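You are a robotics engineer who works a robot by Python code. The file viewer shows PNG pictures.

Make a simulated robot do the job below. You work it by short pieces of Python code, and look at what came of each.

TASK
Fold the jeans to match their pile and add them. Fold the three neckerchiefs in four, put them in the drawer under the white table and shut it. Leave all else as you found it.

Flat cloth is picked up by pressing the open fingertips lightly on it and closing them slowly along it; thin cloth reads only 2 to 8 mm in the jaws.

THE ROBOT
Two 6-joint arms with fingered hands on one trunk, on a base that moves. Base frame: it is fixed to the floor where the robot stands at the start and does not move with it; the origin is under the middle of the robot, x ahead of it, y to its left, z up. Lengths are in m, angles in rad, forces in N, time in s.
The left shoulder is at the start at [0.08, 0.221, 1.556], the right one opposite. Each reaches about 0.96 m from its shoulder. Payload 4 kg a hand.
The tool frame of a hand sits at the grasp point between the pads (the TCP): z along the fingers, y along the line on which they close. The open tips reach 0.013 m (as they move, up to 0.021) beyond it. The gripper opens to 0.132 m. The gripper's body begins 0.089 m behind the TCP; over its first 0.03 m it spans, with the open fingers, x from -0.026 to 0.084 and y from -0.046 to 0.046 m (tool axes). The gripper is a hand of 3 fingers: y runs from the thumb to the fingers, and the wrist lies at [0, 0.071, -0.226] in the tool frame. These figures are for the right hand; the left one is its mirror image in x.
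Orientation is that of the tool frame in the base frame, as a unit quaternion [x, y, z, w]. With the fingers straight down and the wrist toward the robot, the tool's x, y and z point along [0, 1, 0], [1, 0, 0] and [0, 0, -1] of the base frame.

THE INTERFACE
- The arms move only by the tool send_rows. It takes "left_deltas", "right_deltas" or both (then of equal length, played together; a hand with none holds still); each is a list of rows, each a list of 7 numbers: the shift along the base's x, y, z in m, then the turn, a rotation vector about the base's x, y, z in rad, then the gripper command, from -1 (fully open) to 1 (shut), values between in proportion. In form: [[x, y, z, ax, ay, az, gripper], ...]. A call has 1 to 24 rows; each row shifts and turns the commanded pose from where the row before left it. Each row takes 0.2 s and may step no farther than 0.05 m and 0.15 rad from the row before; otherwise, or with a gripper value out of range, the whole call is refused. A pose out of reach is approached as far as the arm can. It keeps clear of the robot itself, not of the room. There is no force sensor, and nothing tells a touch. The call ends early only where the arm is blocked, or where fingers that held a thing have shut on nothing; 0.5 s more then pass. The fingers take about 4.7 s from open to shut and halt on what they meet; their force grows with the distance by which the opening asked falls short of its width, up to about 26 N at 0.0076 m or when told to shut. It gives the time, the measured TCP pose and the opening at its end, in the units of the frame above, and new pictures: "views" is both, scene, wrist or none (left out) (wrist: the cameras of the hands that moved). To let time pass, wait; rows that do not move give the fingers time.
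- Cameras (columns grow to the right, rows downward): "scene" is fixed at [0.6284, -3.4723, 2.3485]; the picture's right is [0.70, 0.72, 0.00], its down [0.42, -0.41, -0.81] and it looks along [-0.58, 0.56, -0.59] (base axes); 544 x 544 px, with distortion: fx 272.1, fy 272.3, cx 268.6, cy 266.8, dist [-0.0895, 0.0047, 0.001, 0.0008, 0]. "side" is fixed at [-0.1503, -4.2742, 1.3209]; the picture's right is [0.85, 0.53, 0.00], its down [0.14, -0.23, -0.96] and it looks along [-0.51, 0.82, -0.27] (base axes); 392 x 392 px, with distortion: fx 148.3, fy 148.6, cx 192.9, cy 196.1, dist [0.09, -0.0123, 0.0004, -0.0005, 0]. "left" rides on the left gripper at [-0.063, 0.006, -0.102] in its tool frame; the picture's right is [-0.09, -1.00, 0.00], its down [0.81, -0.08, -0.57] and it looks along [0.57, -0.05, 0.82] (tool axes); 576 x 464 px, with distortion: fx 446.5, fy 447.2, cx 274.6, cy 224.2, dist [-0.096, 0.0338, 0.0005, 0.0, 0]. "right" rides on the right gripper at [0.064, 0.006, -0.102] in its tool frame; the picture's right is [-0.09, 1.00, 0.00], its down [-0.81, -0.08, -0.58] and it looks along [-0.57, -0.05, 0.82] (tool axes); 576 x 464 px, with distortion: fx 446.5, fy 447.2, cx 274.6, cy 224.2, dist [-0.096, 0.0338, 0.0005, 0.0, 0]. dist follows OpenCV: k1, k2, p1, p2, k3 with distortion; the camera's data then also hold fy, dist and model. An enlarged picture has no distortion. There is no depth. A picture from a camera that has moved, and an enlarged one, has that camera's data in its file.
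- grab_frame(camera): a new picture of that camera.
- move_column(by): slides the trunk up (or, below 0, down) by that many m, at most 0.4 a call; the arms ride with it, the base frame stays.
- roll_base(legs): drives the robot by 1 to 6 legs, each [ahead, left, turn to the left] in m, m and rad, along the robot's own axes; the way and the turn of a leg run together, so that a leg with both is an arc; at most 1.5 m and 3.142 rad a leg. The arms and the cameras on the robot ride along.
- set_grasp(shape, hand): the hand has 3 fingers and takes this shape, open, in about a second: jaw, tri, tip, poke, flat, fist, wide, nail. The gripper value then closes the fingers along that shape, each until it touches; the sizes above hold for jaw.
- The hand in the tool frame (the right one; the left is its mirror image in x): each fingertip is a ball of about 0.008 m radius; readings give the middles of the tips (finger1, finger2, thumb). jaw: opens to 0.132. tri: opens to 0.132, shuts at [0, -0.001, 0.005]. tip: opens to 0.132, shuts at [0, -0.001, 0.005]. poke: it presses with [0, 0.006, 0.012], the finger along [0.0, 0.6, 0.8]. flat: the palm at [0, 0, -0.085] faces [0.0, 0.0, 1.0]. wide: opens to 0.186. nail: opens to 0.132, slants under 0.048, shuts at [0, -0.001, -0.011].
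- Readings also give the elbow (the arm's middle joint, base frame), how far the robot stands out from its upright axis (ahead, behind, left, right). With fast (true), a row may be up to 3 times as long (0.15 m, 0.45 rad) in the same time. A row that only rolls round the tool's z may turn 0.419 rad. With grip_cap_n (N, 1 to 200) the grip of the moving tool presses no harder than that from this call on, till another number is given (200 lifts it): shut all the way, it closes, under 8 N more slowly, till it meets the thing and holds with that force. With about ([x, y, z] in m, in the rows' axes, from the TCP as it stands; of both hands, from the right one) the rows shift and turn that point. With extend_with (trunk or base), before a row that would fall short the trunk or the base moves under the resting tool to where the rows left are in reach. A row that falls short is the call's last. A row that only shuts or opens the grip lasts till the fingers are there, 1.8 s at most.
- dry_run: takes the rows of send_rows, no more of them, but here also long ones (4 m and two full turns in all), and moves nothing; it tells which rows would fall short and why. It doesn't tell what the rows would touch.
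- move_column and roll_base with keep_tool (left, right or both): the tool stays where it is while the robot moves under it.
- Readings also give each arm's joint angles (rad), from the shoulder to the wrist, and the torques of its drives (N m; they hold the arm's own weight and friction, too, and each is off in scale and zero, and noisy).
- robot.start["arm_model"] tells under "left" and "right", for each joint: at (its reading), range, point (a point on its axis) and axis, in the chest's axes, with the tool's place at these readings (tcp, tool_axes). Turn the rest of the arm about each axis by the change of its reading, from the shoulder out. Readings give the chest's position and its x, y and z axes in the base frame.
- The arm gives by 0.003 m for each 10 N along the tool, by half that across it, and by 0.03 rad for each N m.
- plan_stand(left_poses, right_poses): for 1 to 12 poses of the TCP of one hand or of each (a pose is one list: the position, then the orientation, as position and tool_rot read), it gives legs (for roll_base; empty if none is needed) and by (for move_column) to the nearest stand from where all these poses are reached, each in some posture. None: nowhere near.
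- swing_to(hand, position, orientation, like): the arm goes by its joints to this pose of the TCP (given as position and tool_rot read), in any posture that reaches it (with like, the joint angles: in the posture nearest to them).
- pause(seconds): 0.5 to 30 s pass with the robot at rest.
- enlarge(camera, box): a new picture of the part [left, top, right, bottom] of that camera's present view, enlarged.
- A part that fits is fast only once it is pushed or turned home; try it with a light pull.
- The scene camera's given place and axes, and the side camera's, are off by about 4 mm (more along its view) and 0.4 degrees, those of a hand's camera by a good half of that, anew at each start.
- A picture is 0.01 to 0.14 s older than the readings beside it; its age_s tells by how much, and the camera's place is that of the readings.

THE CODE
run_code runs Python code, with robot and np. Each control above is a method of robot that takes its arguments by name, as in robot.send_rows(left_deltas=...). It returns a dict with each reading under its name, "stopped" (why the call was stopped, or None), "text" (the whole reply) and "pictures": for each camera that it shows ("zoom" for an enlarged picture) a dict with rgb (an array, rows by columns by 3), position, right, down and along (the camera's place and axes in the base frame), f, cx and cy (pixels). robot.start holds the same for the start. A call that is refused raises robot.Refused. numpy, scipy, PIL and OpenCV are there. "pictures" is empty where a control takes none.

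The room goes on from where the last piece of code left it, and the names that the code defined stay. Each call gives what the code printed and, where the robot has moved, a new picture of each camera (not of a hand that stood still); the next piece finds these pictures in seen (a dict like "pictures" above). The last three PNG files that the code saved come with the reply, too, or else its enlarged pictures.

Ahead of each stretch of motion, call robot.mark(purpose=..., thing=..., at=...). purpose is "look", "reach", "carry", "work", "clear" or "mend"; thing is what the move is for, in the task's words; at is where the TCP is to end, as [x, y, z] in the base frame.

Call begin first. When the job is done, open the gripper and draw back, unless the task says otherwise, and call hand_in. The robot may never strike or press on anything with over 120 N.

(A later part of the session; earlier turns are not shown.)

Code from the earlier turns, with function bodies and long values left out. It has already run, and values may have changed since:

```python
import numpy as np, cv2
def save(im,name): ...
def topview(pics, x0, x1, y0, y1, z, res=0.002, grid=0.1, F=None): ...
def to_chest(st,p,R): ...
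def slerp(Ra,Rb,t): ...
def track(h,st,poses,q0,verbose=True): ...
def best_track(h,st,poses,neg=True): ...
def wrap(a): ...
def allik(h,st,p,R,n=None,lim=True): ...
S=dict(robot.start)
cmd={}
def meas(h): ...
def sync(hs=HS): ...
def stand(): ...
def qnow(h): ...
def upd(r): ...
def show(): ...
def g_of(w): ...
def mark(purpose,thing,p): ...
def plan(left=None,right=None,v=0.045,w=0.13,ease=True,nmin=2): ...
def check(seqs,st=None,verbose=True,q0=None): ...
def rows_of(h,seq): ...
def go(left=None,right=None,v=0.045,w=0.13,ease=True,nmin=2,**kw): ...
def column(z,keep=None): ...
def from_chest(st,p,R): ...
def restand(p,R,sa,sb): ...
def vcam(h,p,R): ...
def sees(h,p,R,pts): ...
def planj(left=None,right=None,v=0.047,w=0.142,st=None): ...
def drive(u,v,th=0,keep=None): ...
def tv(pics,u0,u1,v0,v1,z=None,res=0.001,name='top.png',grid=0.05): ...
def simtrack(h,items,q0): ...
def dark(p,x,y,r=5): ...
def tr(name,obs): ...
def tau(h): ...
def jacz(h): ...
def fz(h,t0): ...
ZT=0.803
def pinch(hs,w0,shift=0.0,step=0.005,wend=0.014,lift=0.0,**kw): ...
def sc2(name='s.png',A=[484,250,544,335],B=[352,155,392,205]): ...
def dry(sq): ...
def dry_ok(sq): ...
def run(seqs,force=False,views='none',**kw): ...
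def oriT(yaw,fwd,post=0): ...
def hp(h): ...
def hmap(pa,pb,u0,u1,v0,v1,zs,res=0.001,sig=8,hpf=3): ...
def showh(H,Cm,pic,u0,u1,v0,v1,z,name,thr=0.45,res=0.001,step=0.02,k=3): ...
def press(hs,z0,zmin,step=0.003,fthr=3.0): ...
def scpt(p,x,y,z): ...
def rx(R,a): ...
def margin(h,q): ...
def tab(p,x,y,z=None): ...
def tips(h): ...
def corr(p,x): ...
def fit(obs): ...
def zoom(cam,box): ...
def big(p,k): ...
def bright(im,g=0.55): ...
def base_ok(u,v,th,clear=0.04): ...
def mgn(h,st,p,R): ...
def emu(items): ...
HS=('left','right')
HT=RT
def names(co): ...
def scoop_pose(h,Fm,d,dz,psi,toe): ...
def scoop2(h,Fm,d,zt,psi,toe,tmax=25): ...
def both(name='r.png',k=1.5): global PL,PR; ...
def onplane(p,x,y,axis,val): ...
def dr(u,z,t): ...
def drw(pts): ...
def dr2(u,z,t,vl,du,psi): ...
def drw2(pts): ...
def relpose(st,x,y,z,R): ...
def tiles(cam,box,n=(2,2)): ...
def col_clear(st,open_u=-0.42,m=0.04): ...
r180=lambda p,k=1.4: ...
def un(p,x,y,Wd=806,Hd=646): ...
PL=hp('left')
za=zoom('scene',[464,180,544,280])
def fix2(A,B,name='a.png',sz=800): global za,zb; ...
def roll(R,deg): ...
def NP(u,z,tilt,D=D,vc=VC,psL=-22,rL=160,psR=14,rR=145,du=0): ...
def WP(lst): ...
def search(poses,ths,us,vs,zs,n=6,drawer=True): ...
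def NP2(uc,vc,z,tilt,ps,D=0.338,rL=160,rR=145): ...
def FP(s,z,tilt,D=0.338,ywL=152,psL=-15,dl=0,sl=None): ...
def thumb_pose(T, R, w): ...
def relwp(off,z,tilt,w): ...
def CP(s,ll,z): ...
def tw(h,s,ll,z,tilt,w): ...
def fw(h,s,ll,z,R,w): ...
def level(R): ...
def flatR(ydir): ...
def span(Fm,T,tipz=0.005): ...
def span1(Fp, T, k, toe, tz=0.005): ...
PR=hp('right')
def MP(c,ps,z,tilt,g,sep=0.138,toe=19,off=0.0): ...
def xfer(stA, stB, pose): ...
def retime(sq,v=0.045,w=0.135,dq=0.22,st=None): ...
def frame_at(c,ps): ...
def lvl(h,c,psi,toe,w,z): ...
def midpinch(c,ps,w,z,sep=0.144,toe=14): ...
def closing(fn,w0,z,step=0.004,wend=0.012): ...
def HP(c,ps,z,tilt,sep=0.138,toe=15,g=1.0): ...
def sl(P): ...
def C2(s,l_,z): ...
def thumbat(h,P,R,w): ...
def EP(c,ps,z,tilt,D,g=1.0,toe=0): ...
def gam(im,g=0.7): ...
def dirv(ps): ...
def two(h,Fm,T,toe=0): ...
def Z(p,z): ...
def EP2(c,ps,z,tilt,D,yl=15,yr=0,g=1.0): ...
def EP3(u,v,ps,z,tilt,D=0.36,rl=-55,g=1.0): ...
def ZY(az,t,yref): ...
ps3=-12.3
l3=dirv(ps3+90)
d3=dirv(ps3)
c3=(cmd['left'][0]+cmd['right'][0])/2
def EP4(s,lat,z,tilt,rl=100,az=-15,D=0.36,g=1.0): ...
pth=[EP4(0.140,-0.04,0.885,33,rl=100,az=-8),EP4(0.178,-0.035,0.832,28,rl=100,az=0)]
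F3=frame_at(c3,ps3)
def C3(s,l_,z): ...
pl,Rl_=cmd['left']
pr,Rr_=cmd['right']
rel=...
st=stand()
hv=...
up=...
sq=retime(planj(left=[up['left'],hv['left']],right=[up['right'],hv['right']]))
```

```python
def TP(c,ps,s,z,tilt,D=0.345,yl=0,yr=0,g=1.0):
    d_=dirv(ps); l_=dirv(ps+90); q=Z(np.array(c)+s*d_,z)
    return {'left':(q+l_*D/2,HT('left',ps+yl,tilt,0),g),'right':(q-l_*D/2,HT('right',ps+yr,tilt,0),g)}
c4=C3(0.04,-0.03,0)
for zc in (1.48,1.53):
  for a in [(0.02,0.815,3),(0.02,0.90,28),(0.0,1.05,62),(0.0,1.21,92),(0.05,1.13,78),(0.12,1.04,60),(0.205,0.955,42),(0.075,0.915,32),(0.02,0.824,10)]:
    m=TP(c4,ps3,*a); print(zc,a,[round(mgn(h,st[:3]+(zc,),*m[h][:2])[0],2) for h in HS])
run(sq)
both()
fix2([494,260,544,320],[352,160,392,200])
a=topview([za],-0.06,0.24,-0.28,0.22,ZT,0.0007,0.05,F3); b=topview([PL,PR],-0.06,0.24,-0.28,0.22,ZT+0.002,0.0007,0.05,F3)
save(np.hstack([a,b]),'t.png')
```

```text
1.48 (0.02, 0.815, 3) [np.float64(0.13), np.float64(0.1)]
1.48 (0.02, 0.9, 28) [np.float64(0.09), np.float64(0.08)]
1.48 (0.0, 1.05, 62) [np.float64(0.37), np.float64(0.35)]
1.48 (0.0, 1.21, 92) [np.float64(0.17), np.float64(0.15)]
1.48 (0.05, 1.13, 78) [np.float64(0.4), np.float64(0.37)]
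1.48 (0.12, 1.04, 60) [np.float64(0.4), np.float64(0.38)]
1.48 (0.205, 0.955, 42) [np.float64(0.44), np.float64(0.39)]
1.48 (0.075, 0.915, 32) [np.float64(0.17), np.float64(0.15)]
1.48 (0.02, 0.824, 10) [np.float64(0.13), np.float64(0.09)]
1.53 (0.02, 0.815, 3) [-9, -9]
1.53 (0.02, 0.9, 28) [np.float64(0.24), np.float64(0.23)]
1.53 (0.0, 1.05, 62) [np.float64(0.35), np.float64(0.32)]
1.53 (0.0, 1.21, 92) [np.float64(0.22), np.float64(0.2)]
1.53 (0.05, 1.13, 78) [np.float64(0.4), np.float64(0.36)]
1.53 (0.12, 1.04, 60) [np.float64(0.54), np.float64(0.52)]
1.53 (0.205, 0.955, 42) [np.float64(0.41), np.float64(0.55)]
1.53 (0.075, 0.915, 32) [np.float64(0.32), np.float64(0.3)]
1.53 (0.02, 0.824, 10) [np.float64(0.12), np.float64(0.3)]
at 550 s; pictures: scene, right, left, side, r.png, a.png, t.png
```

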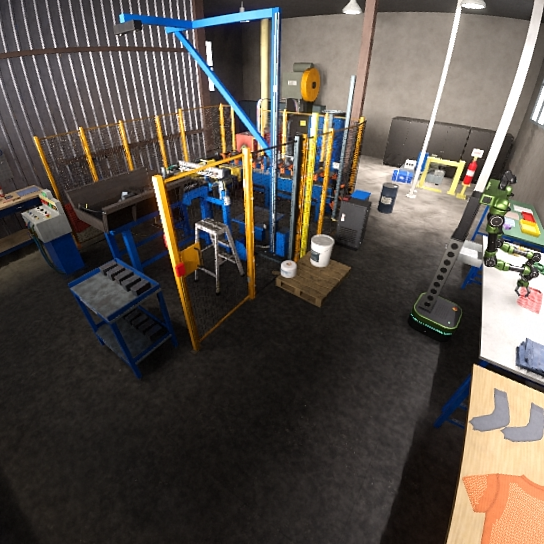

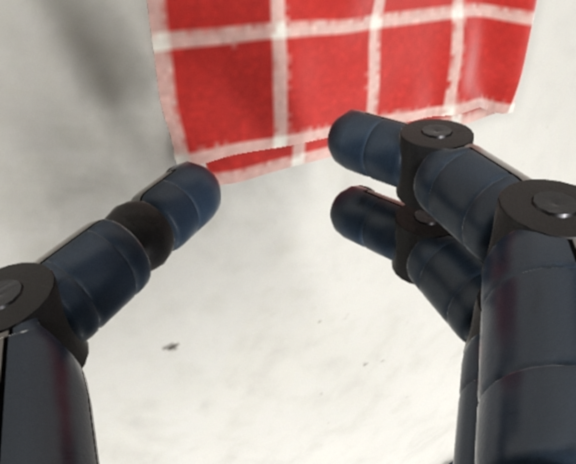

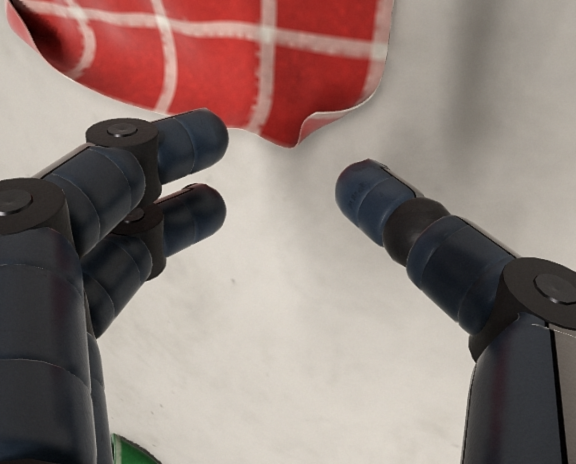

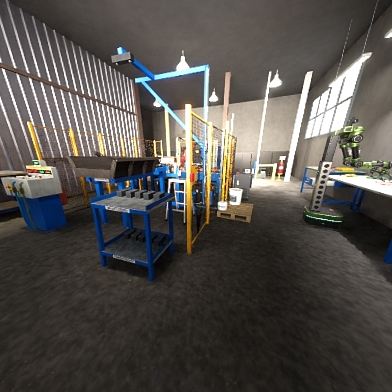

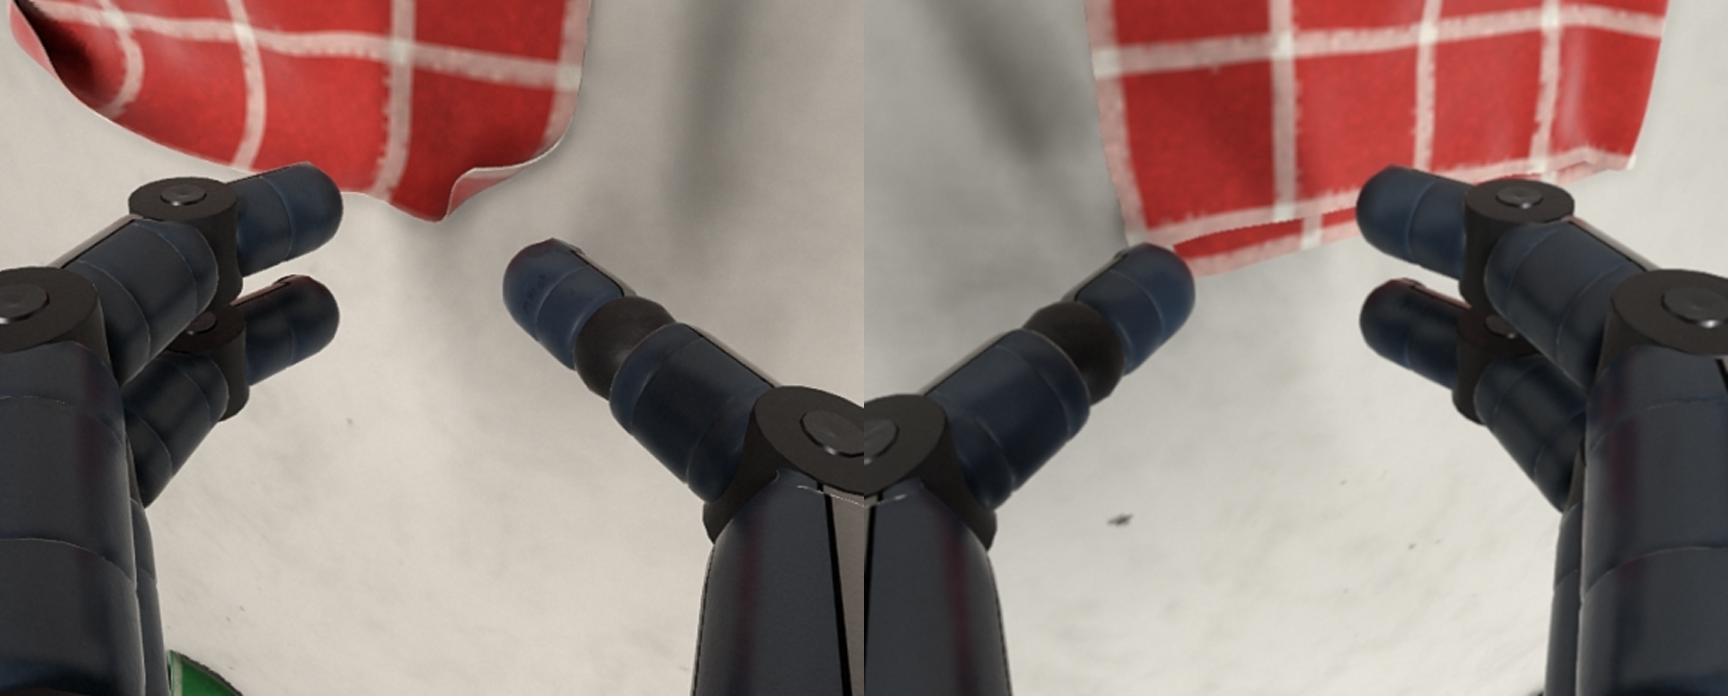

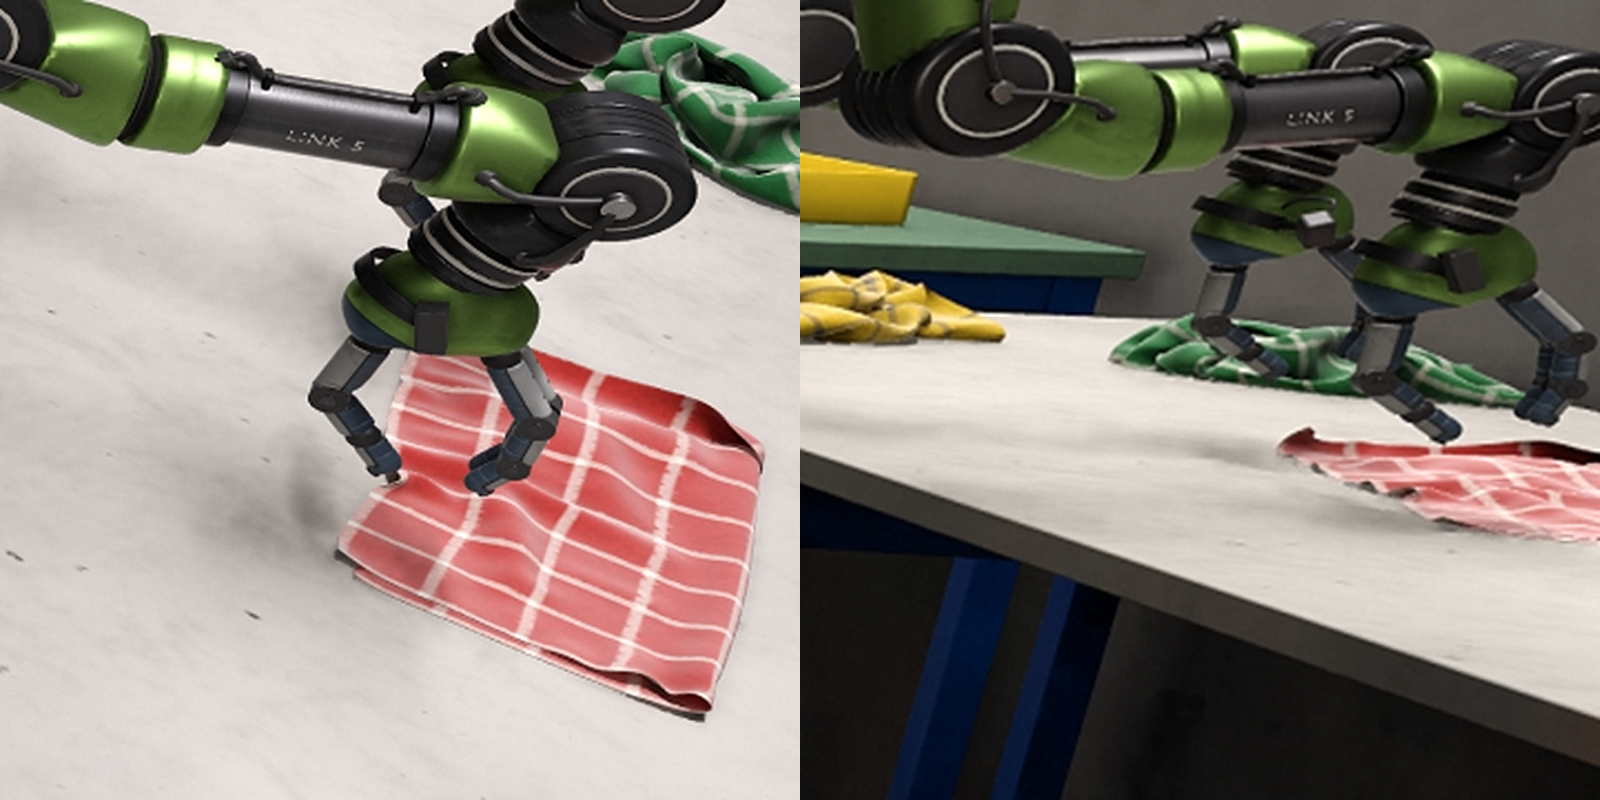

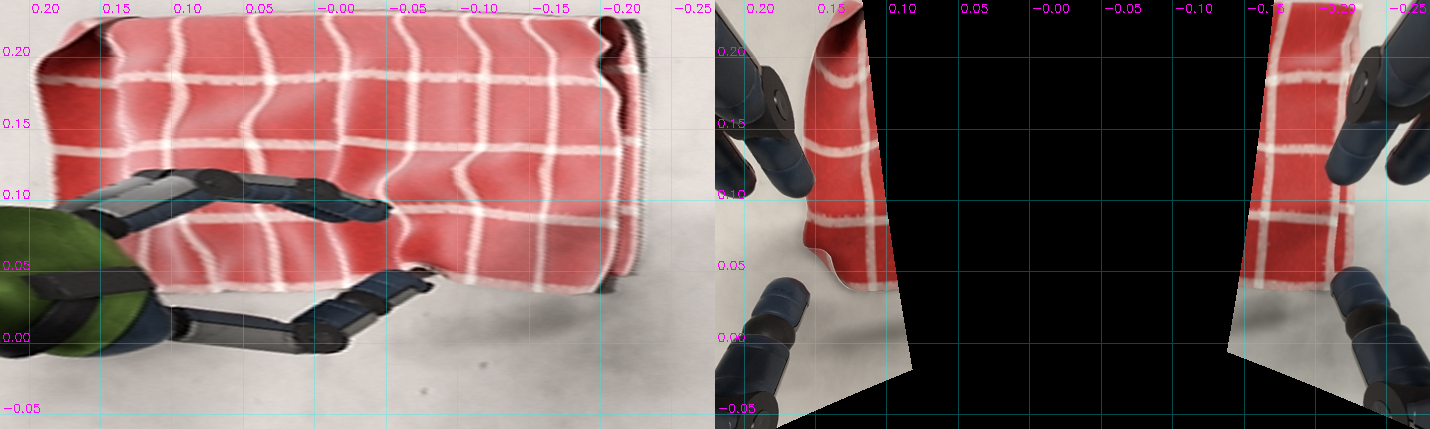

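```python
def s3(P): return np.round([(P-c3)@d3,(P-c3)@l3,P[2]],3)
z1=zoom('left',[260,60,400,200]); z1=big(z1,800/z1['rgb'].shape[0])
z3=zoom('side',[372,176,382,186]); z3=big(z3,800/z3['rgb'].shape[0])
save(np.hstack([gam(z1['rgb']),gam(z3['rgb'])]),'z2.png'); print(z1['rgb'].shape)
def FU(h,yaw,tilt,az):
    """fingers-near pose: tool y at table yaw, tool z leaning by tilt toward az"""
    return ZY(az,tilt,dirv(yaw))
for h,p,yaws in (('left',C3(0.056,0.138,0.82),(150,160,170)),('right',C3(0.06,-0.193,0.815),(160,170,180,-170,-160))):
  for yw in yaws:
    out=[]
    for pp,t in [(p,2),(Z(p,1.0),20),(Z(p,1.19),25),(Z(p+0.2*d3,0.955),25)]:
        m=mgn(h,st,pp,FU(h,ps3+yw,t,ps3)); out.append((round(m[0],2),None if m[1] is None else m[1][3:].round(1).tolist()))
    print(h,yw,out)
```

```text
(800, 1000, 3)
left 150 [(np.float64(0.66), [0.5, -0.9, 2.3]), (np.float64(0.5), [0.5, -1.1, 2.4]), (np.float64(0.3), [0.5, -1.5, 2.6]), (np.float64(0.73), [0.7, -0.7, 2.0])]
left 160 [(np.float64(0.45), [0.4, -0.8, 2.6]), (np.float64(0.42), [0.4, -1.0, 2.6]), (np.float64(0.26), [0.3, -1.4, 2.7]), (np.float64(0.68), [0.6, -0.6, 2.3])]
left 170 [(np.float64(0.18), [0.2, -0.8, 2.8]), (np.float64(0.17), [0.2, -0.9, 2.8]), (np.float64(0.07), [0.2, -1.4, 2.9]), (np.float64(0.33), [0.3, -0.5, 2.7])]
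right 160 [(np.float64(0.64), [-0.5, -0.9, -2.2]), (np.float64(0.48), [-0.6, -1.1, -2.3]), (np.float64(0.28), [-0.6, -1.5, -2.6]), (np.float64(0.81), [-0.8, -0.7, -2.1])]
right 170 [(np.float64(0.54), [-0.4, -0.8, -2.5]), (np.float64(0.46), [-0.5, -1.0, -2.5]), (np.float64(0.26), [-0.5, -1.4, -2.7]), (np.float64(0.66), [-0.6, -0.6, -2.3])]
right 180 [(np.float64(0.27), [-0.3, -0.8, -2.7]), (np.float64(0.26), [-0.4, -0.9, -2.7]), (np.float64(0.08), [-0.3, -1.4, -2.9]), (np.float64(0.31), [-0.4, -0.5, -2.7])]
right -170 [(np.float64(-0.02), [-0.1, -0.7, -3.0]), (np.float64(-0.01), [-0.2, -0.9, -3.0]), (np.float64(-0.12), [-0.2, -1.4, -3.1]), (np.float64(-0.1), [-0.1, -0.5, -3.1])]
right -160 [(np.float64(0.04), [0.1, -0.7, 3.0]), (np.float64(0.01), [0.0, -0.9, 3.0]), (np.float64(0.03), [-0.0, -1.4, 3.0]), (np.float64(0.23), [0.2, -0.5, 2.8])]
at 550 s; pictures: z2.png
```

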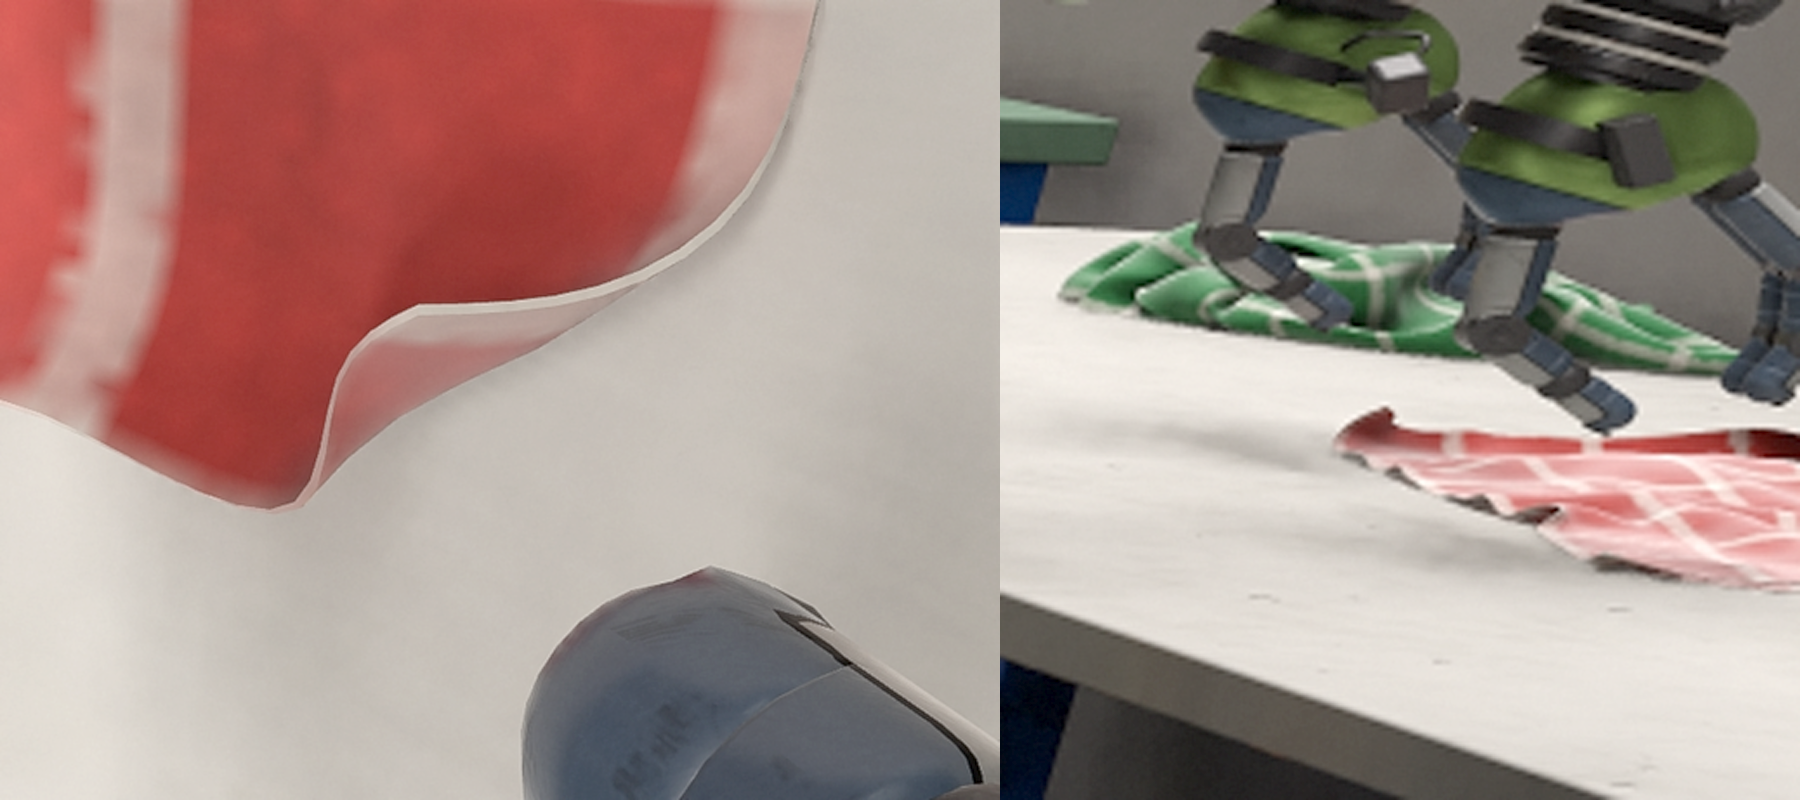

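```python
X=tr('tip',[(z1,420,308),(z3,388,410)]); print(s3(X))
for px,z in [((290,505),0.815),((720,225),0.808),((520,350),0.81),((400,420),0.812)]: print(px,s3(tab(z1,*px,z)))
def two2(h,Fm,T):
    """level pose with the fingers' middle at Fm and the thumb at T, any yaw"""
    Fm=np.array(Fm,float);T=np.array(T,float); v=Fm-T; L=np.linalg.norm(v); y=(v+[0,0,0.001]); y/=np.linalg.norm(y)
    z=np.array([0,0,-1.]); z=z-y*(z@y); z/=np.linalg.norm(z); R=np.column_stack([np.cross(y,z),y,z])
    return (T-R@np.array([0,-L/2,0.004]),R,g_of(L-0.017))
```

```text
tip [ 0.3999 -0.8455  0.8241] [0.0001, 0.0001]
[0.054 0.132 0.824]
(290, 505) [0.065 0.153 0.815]
(720, 225) [0.039 0.128 0.808]
(520, 350) [0.051 0.139 0.81 ]
(400, 420) [0.058 0.146 0.812]
at 550 s; pictures: none, as the robot has not moved
```

```python
eL=-dirv(ps3+150); eR=-dirv(ps3+174)
bL=C3(0.053,0.141,0); FL=bL-0.015*eL; FR=C3(0.043,-0.192,0)
mid={'left':two2('left',Z(FL,0.85),Z(FL+0.040*eL,0.853)),'right':two2('right',Z(FR,0.85),Z(FR+0.046*eR,0.853))}
sq=retime(planj(left=[mid['left']],right=[mid['right']]),w=0.145,dq=0.3); check(sq)
print([round(min(x[0][2] for x in sq[h]),3) for h in HS])
run(sq)
both()
b=topview([PL,PR],-0.02,0.14,-0.26,0.2,ZT+0.002,0.0004,0.02,F3); save(b,'t.png')
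```

```text
check left rows 23 margin 0.08 at row 0 joint 4 wrist 1.00 elbow z 1.11 dq 0.11 q_end [ 0.04  0.15  1.42  0.5  -1.    2.35]
check right rows 23 margin 0.08 at row 0 joint 4 wrist 0.92 elbow z 1.11 dq 0.14 q_end [-0.23  0.1   1.48 -0.34 -0.92 -2.62]
[np.float64(0.855), np.float64(0.855)]
at 556 s; pictures: scene, right, left, side, r.png, t.png
```

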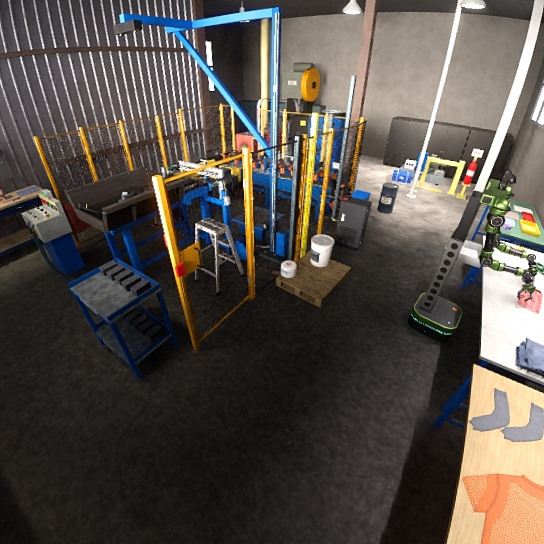

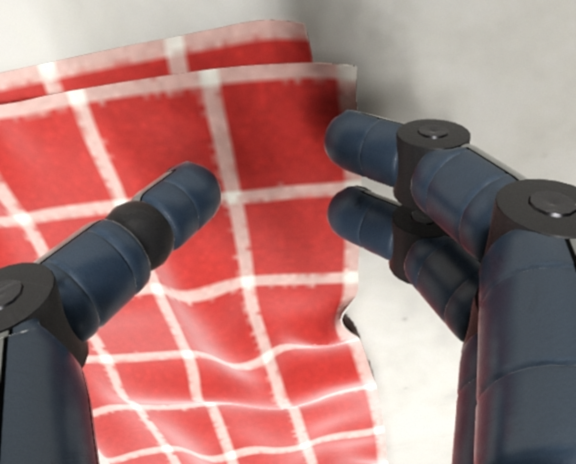

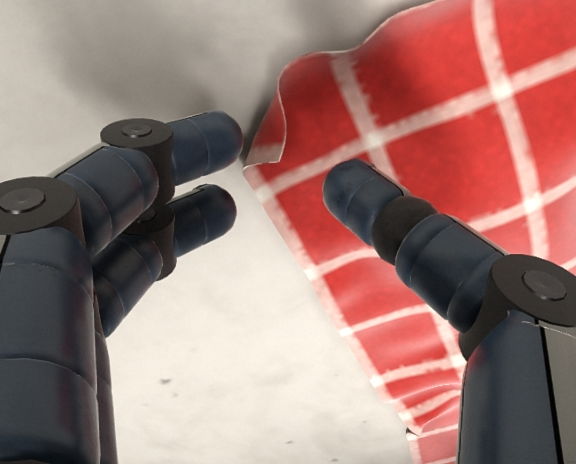

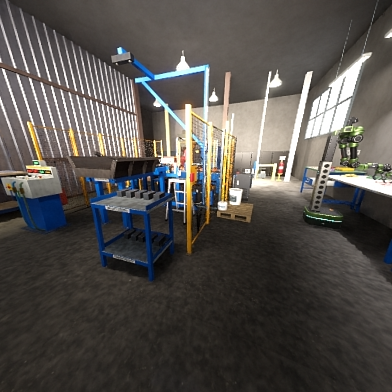

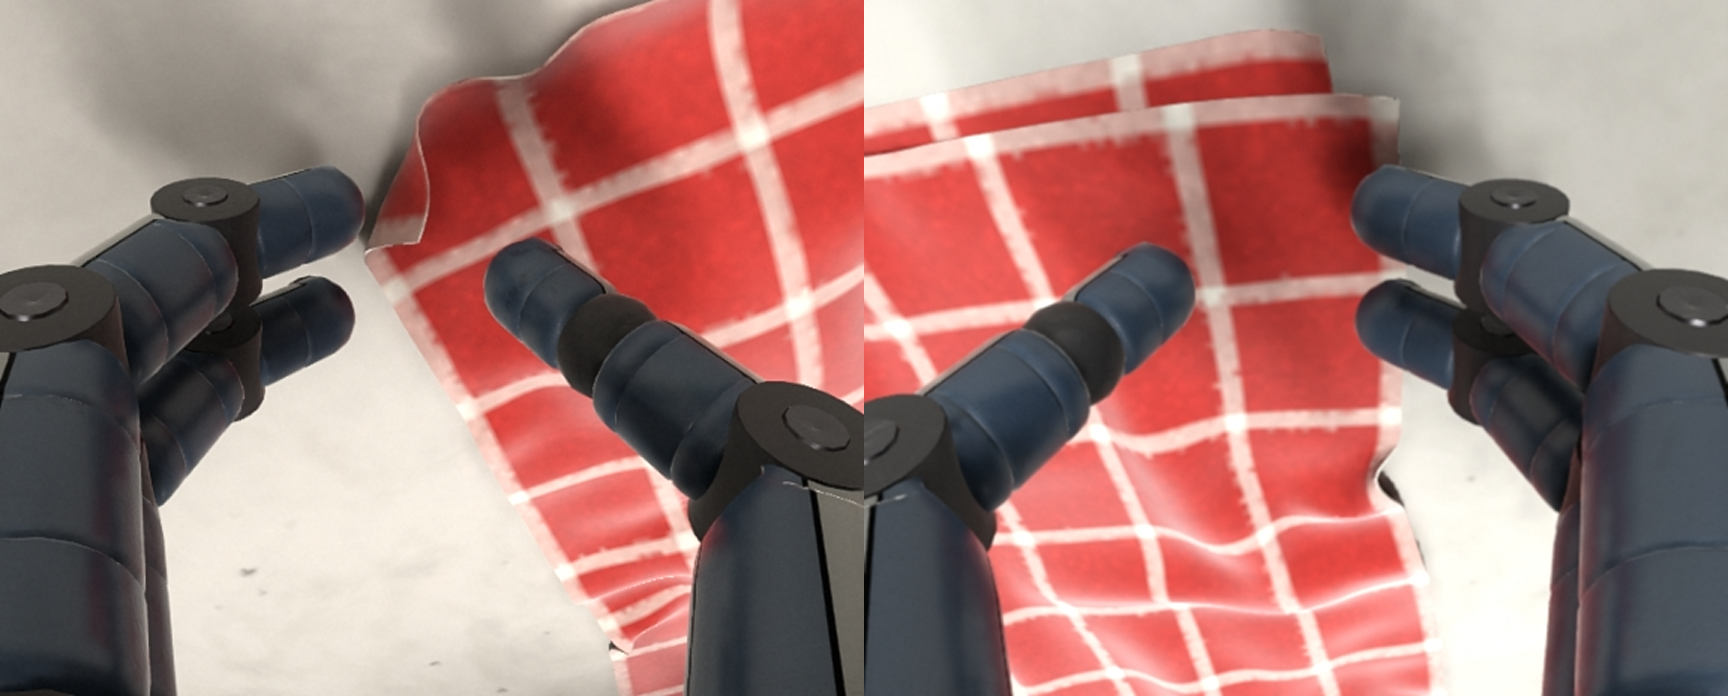

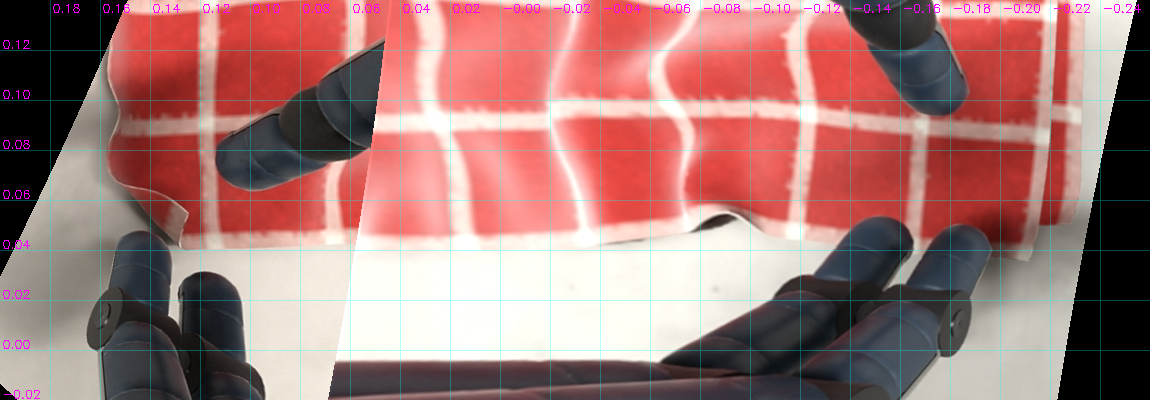

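```python
FR=C3(0.044,-0.194,0)
def cp(L_l,L_r,zf_l=0.8118,zt_l=0.8100,zf_r=0.8095,zt_r=0.8095):
    return {'left':two2('left',Z(FL,zf_l),Z(FL+L_l*eL,zt_l)),'right':two2('right',Z(FR,zf_r),Z(FR+L_r*eR,zt_r))}
sq=plan(**WP([cp(0.040,0.046)]),v=0.009); check(sq)
run(sq,grip_cap_n=12)
for h in HS: print(h,[s3(t).tolist() for t in tips(h)])
rows=[cp(a,b) for a,b in zip(np.linspace(0.040,0.024,7)[1:],np.linspace(0.046,0.024,7)[1:])]
e=cp(0.020,0.020); rows+=[{h:(e[h][0],e[h][1],1.0) for h in HS}]*3
run(WP(rows),grip_cap_n=12)
for h in HS: print(h,S[h+'_grip_width'],[s3(t).tolist() for t in tips(h)])
both()
```

```text
check left rows 6 margin 0.62 at row 5 joint 5 wrist 0.96 elbow z 1.12 dq 0.04 q_end [ 0.    0.23  1.22  0.42 -0.96  2.38]
check right rows 6 margin 0.38 at row 0 joint 5 wrist 0.85 elbow z 1.11 dq 0.04 q_end [-0.21  0.16  1.3  -0.32 -0.85 -2.62]
left [[0.047, 0.159, 0.813], [0.035, 0.139, 0.812], [0.075, 0.129, 0.811]]
right [[0.043, -0.206, 0.81], [0.046, -0.183, 0.811], [0.089, -0.2, 0.811]]
left 0.0052 [[0.049, 0.157, 0.813], [0.037, 0.137, 0.813], [0.054, 0.142, 0.813]]
right 0.008 [[0.046, -0.207, 0.811], [0.047, -0.183, 0.811], [0.061, -0.197, 0.812]]
at 560 s; pictures: scene, right, left, side, r.png
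```

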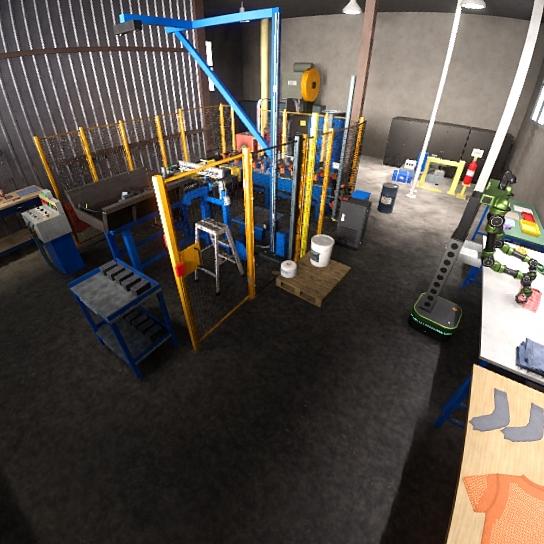

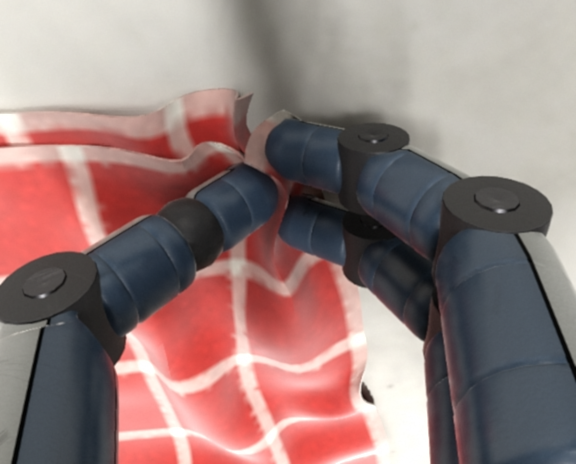

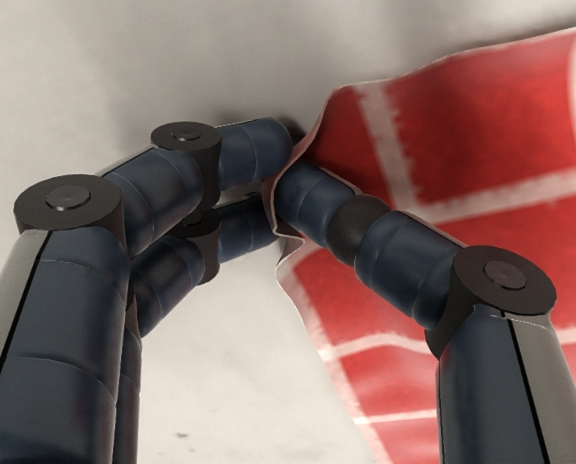

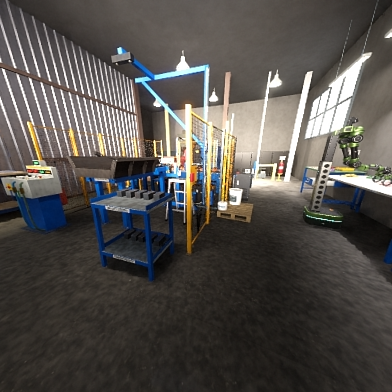

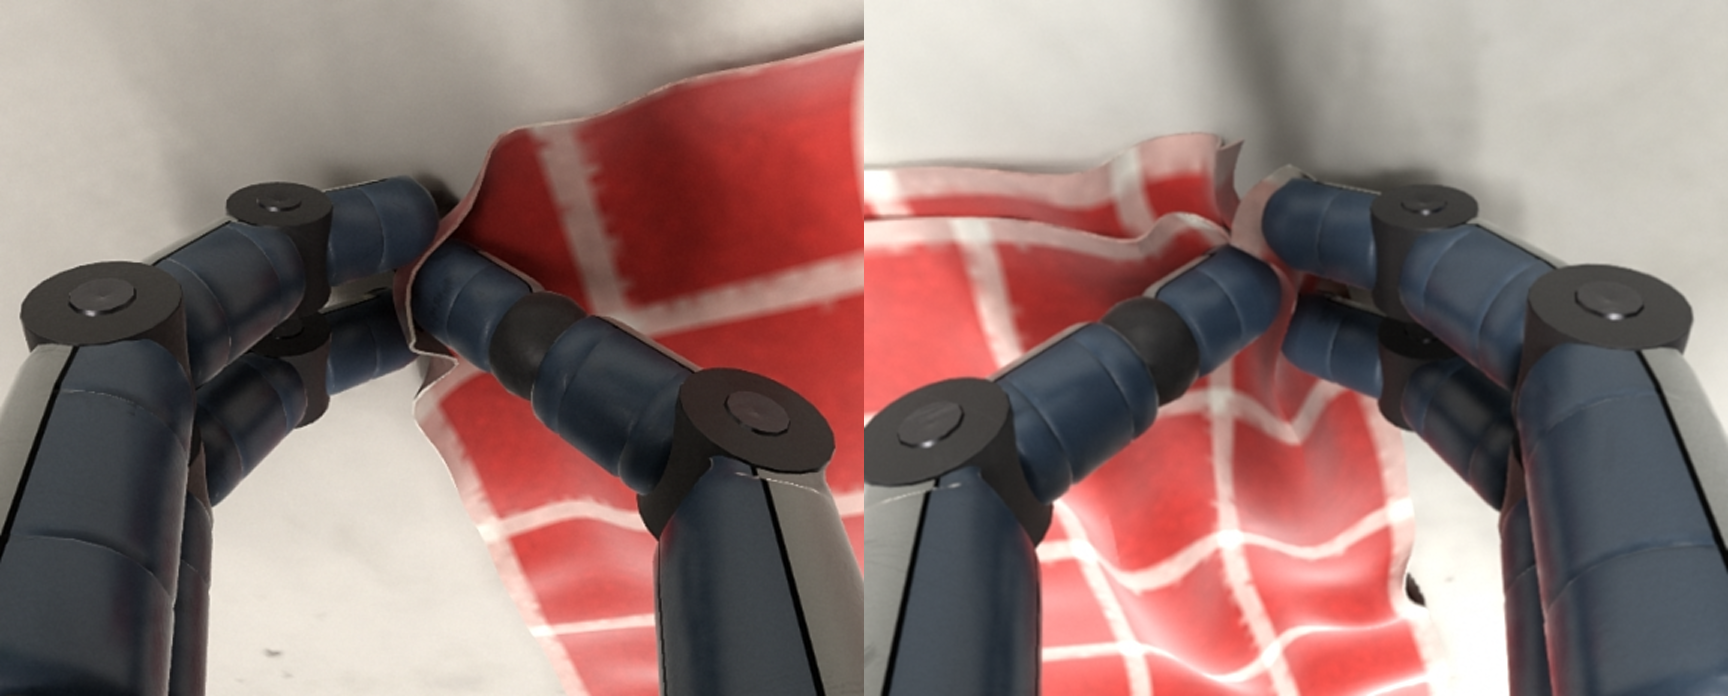

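```python
c5=(cmd['left'][0]+cmd['right'][0])/2; D5=np.linalg.norm(cmd['left'][0]-cmd['right'][0]); v5=cmd['left'][0]-cmd['right'][0]; print(c5,D5,np.degrees(np.arctan2(-v5[0],v5[1])))
def UP(c,ps,s,z,tilt,D=0.345,yl=150,yr=172,g=1.0,lat=0):
    d_=dirv(ps); l_=dirv(ps+90); q=Z(np.array(c)+s*d_+lat*l_,z)
    return {'left':(q+l_*D/2,FU('left',ps+yl,tilt,ps),g),'right':(q-l_*D/2,FU('right',ps+yr,tilt,ps),g)}
sq=plan(**WP([UP(c5,ps3,0.0,0.84,5,D5),UP(c5,ps3,0.01,0.885,10,D5+0.004)]),v=0.015); check(sq)
mark('work','red neckerchief: lift by the two corners',Z(c5,1.2))
run(sq,grip_cap_n=12)
for h in HS: print(h,S[h+'_grip_width'])
both()
fix2([494,260,544,320],[352,160,392,200])
```

```text
[ 0.36358618 -0.99947178  0.81467392] 0.33830094621561796 -11.46040494411577
check left rows 6 margin 0.58 at row 5 joint 1 wrist 0.92 elbow z 1.11 dq 0.11 q_end [ 0.05  0.08  1.56  0.52 -0.95  2.3 ]
check right rows 6 margin 0.40 at row 0 joint 5 wrist 0.86 elbow z 1.11 dq 0.09 q_end [-0.25  0.02  1.63 -0.44 -0.88 -2.52]
left 0.0031
right 0.0077
at 562 s; pictures: scene, right, left, side, r.png, a.png
```

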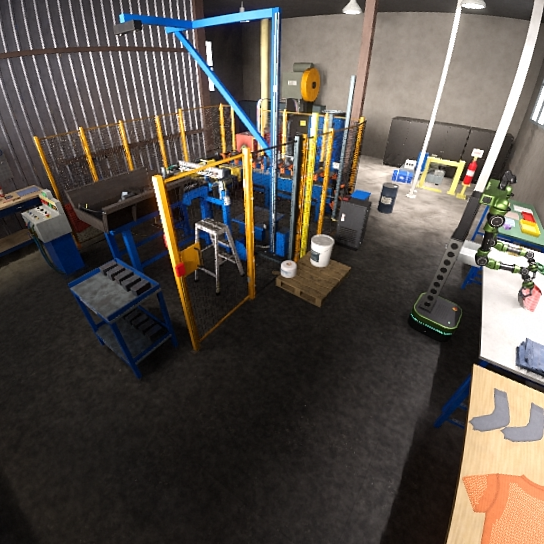

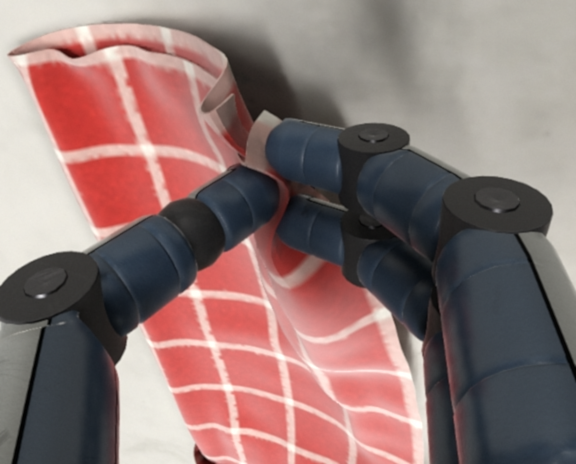

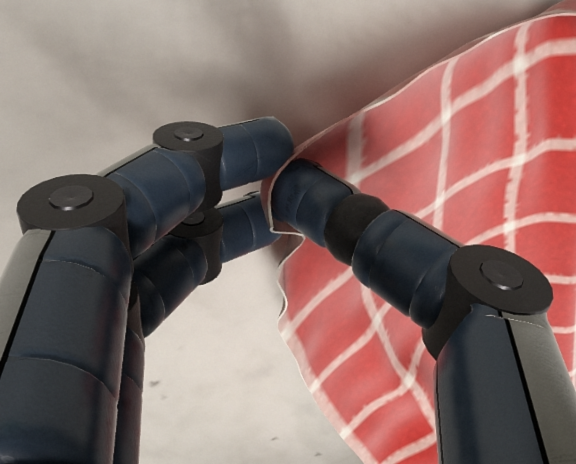

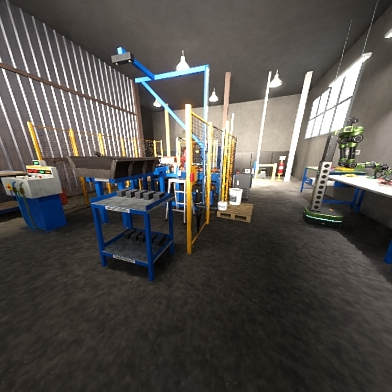

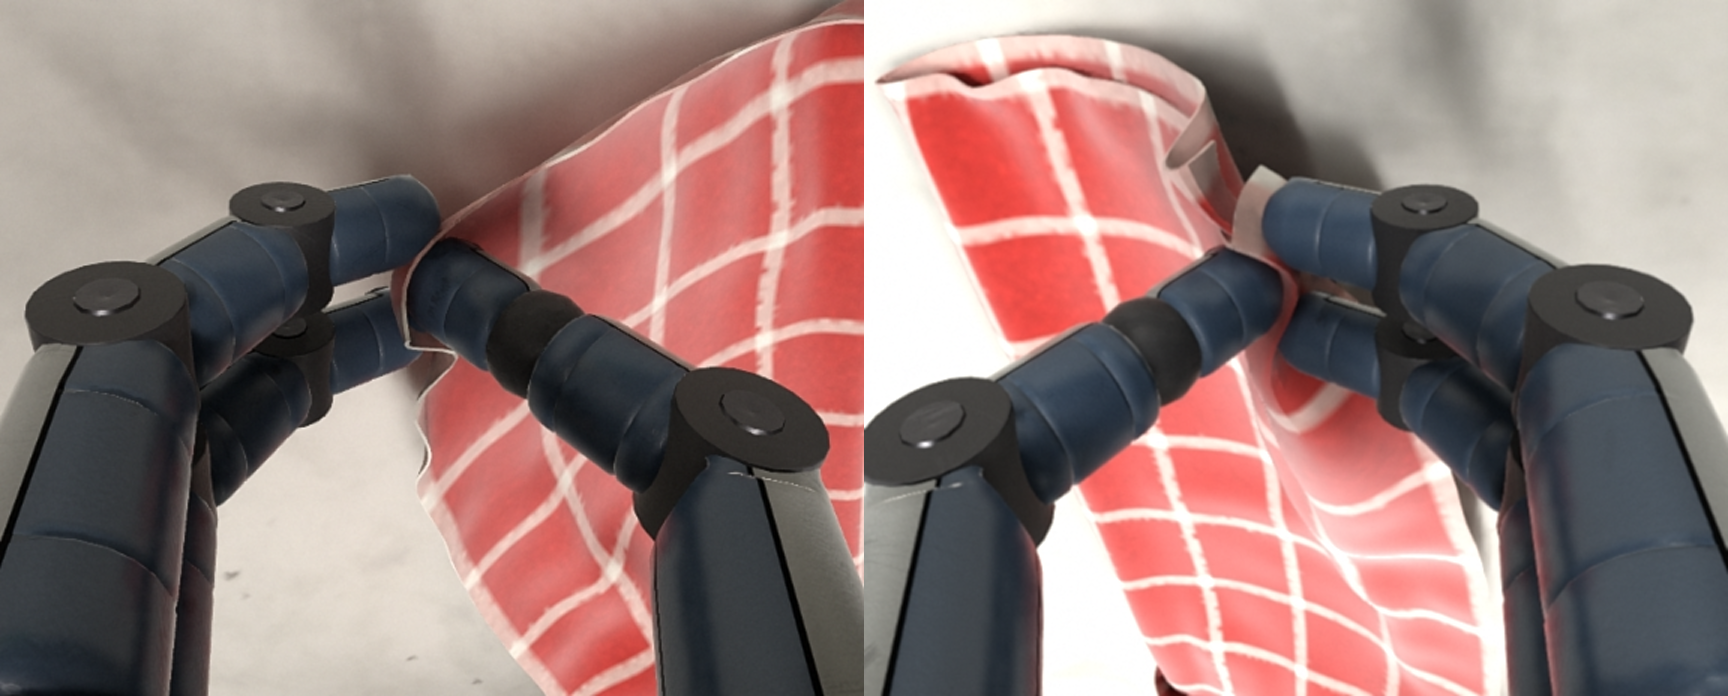

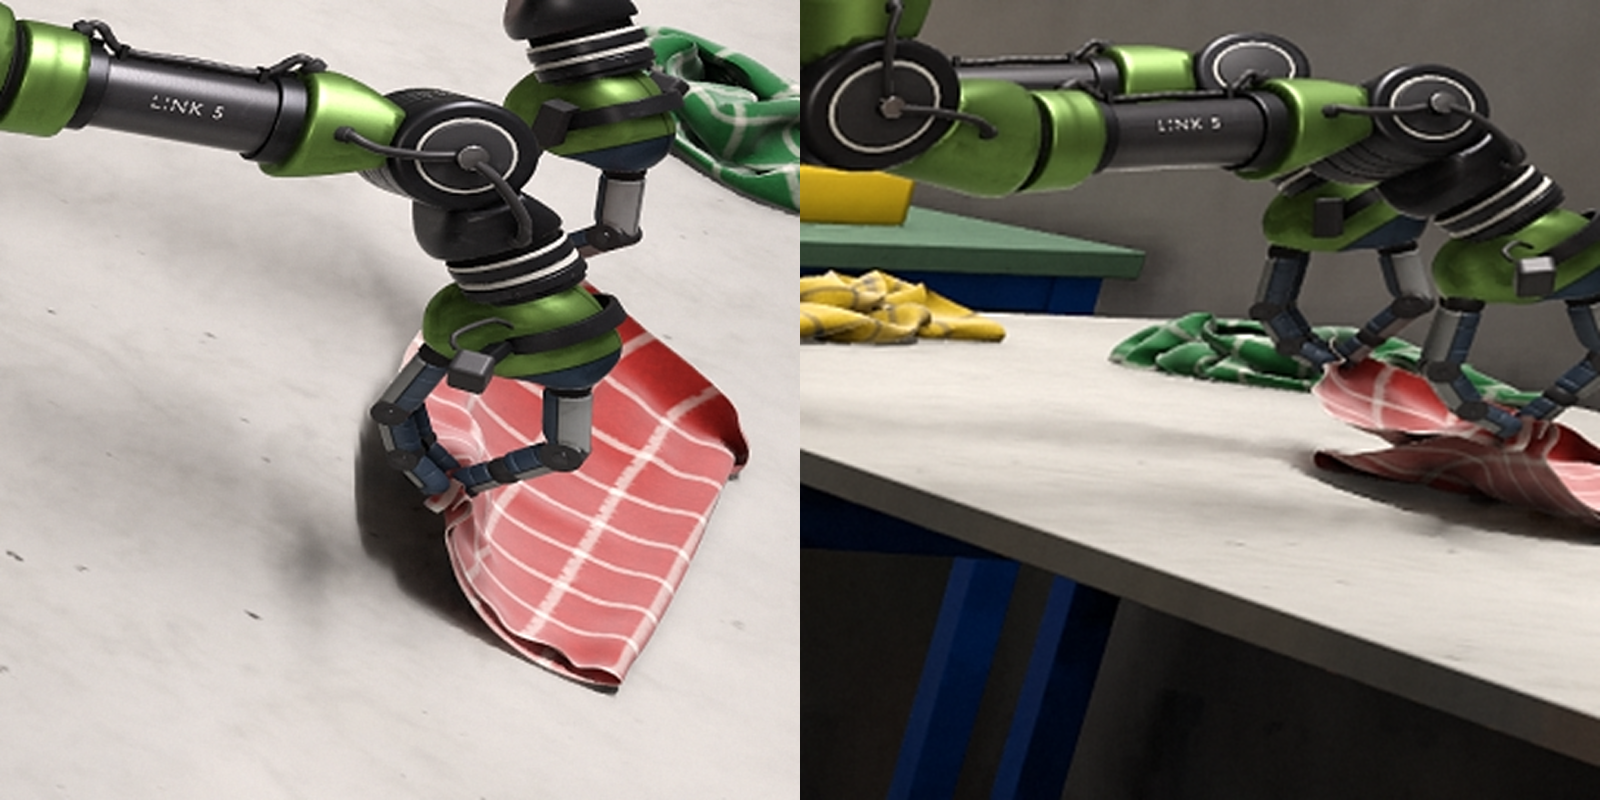

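```python
st=stand(); st2=st[:3]+(1.58,)
for z in (1.30,1.36,1.42):
  for u in (0.40,0.46):
    print(z,u,[ (t,yw,round(mgn('left',st2,np.array([u,-0.95,z]),FU('left',ps3+yw,t,ps3))[0],2)) for t in (25,45,65) for yw in (150,)])
for u,z in ((0.30,0.96),(0.30,1.02),(0.36,1.02)):
    print(u,z,[(t,round(mgn('right',st2,np.array([u,-1.0,z]),oriT(90,t,-8))[0],2)) for t in (45,60,75)])
print(oriT(90,60,-8).round(2))
```

```text
1.3 0.4 [(25, 150, np.float64(0.26)), (45, 150, np.float64(0.28)), (65, 150, np.float64(0.31))]
1.3 0.46 [(25, 150, np.float64(0.31)), (45, 150, np.float64(0.45)), (65, 150, np.float64(0.47))]
1.36 0.4 [(25, 150, np.float64(0.23)), (45, 150, np.float64(0.21)), (65, 150, np.float64(0.21))]
1.36 0.46 [(25, 150, np.float64(0.27)), (45, 150, np.float64(0.38)), (65, 150, np.float64(0.37))]
1.42 0.4 [(25, 150, np.float64(0.19)), (45, 150, np.float64(0.17)), (65, 150, np.float64(0.13))]
1.42 0.46 [(25, 150, np.float64(0.24)), (45, 150, np.float64(0.35)), (65, 150, np.float64(0.31))]
0.3 0.96 [(45, np.float64(0.39)), (60, np.float64(0.43)), (75, np.float64(0.42))]
0.3 1.02 [(45, np.float64(0.28)), (60, np.float64(0.35)), (75, np.float64(0.37))]
0.36 1.02 [(45, np.float64(0.38)), (60, np.float64(0.45)), (75, np.float64(0.48))]
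[[-0.5   0.14  0.86]
 [ 0.07  0.99 -0.12]
 [-0.87  0.   -0.5 ]]
at 562 s; pictures: none, as the robot has not moved
```

```python
column(1.58,'both')
pth=[{'left':(np.array([0.425,-0.87,1.08]),FU('left',ps3+150,20,ps3),1.0),'right':(np.array([0.335,-1.13,0.92]),FU('right',ps3+150,25,ps3),1.0)},
     {'left':(np.array([0.435,-0.92,1.26]),FU('left',ps3+150,25,ps3),1.0),'right':(np.array([0.34,-1.07,0.985]),FU('right',ps3+120,45,ps3),1.0)},
     {'left':(np.array([0.44,-0.96,1.36]),FU('left',ps3+150,28,ps3),1.0),'right':(np.array([0.355,-0.995,1.035]),oriT(90,62,-8),1.0)}]
sq=plan(**WP(pth),v=0.035,w=0.12); check(sq); print(max(np.linalg.norm(a[0]-b[0]) for a,b in zip(sq['left'],sq['right'])))
mark('mend','red neckerchief: let the lower corner drop from the right hand',pth[-1]['right'][0])
run(sq,grip_cap_n=12)
for h in HS: print(h,S[h+'_grip_width'])
both()
fix2([484,225,544,305],[347,140,392,195])
```

```text
check left rows 17 margin 0.28 at row 16 joint 5 wrist 0.72 elbow z 1.21 dq 0.13 q_end [-0.23  0.46  2.13  0.22 -1.47  2.73]
check right rows 17 margin 0.43 at row 16 joint 4 wrist 0.62 elbow z 1.20 dq 0.17 q_end [-0.86  0.14  1.33 -1.2  -1.58 -0.22]
0.33928898393939033
left 0.003
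right 0.0076
at 570 s; pictures: scene, right, left, side, r.png, a.png
```

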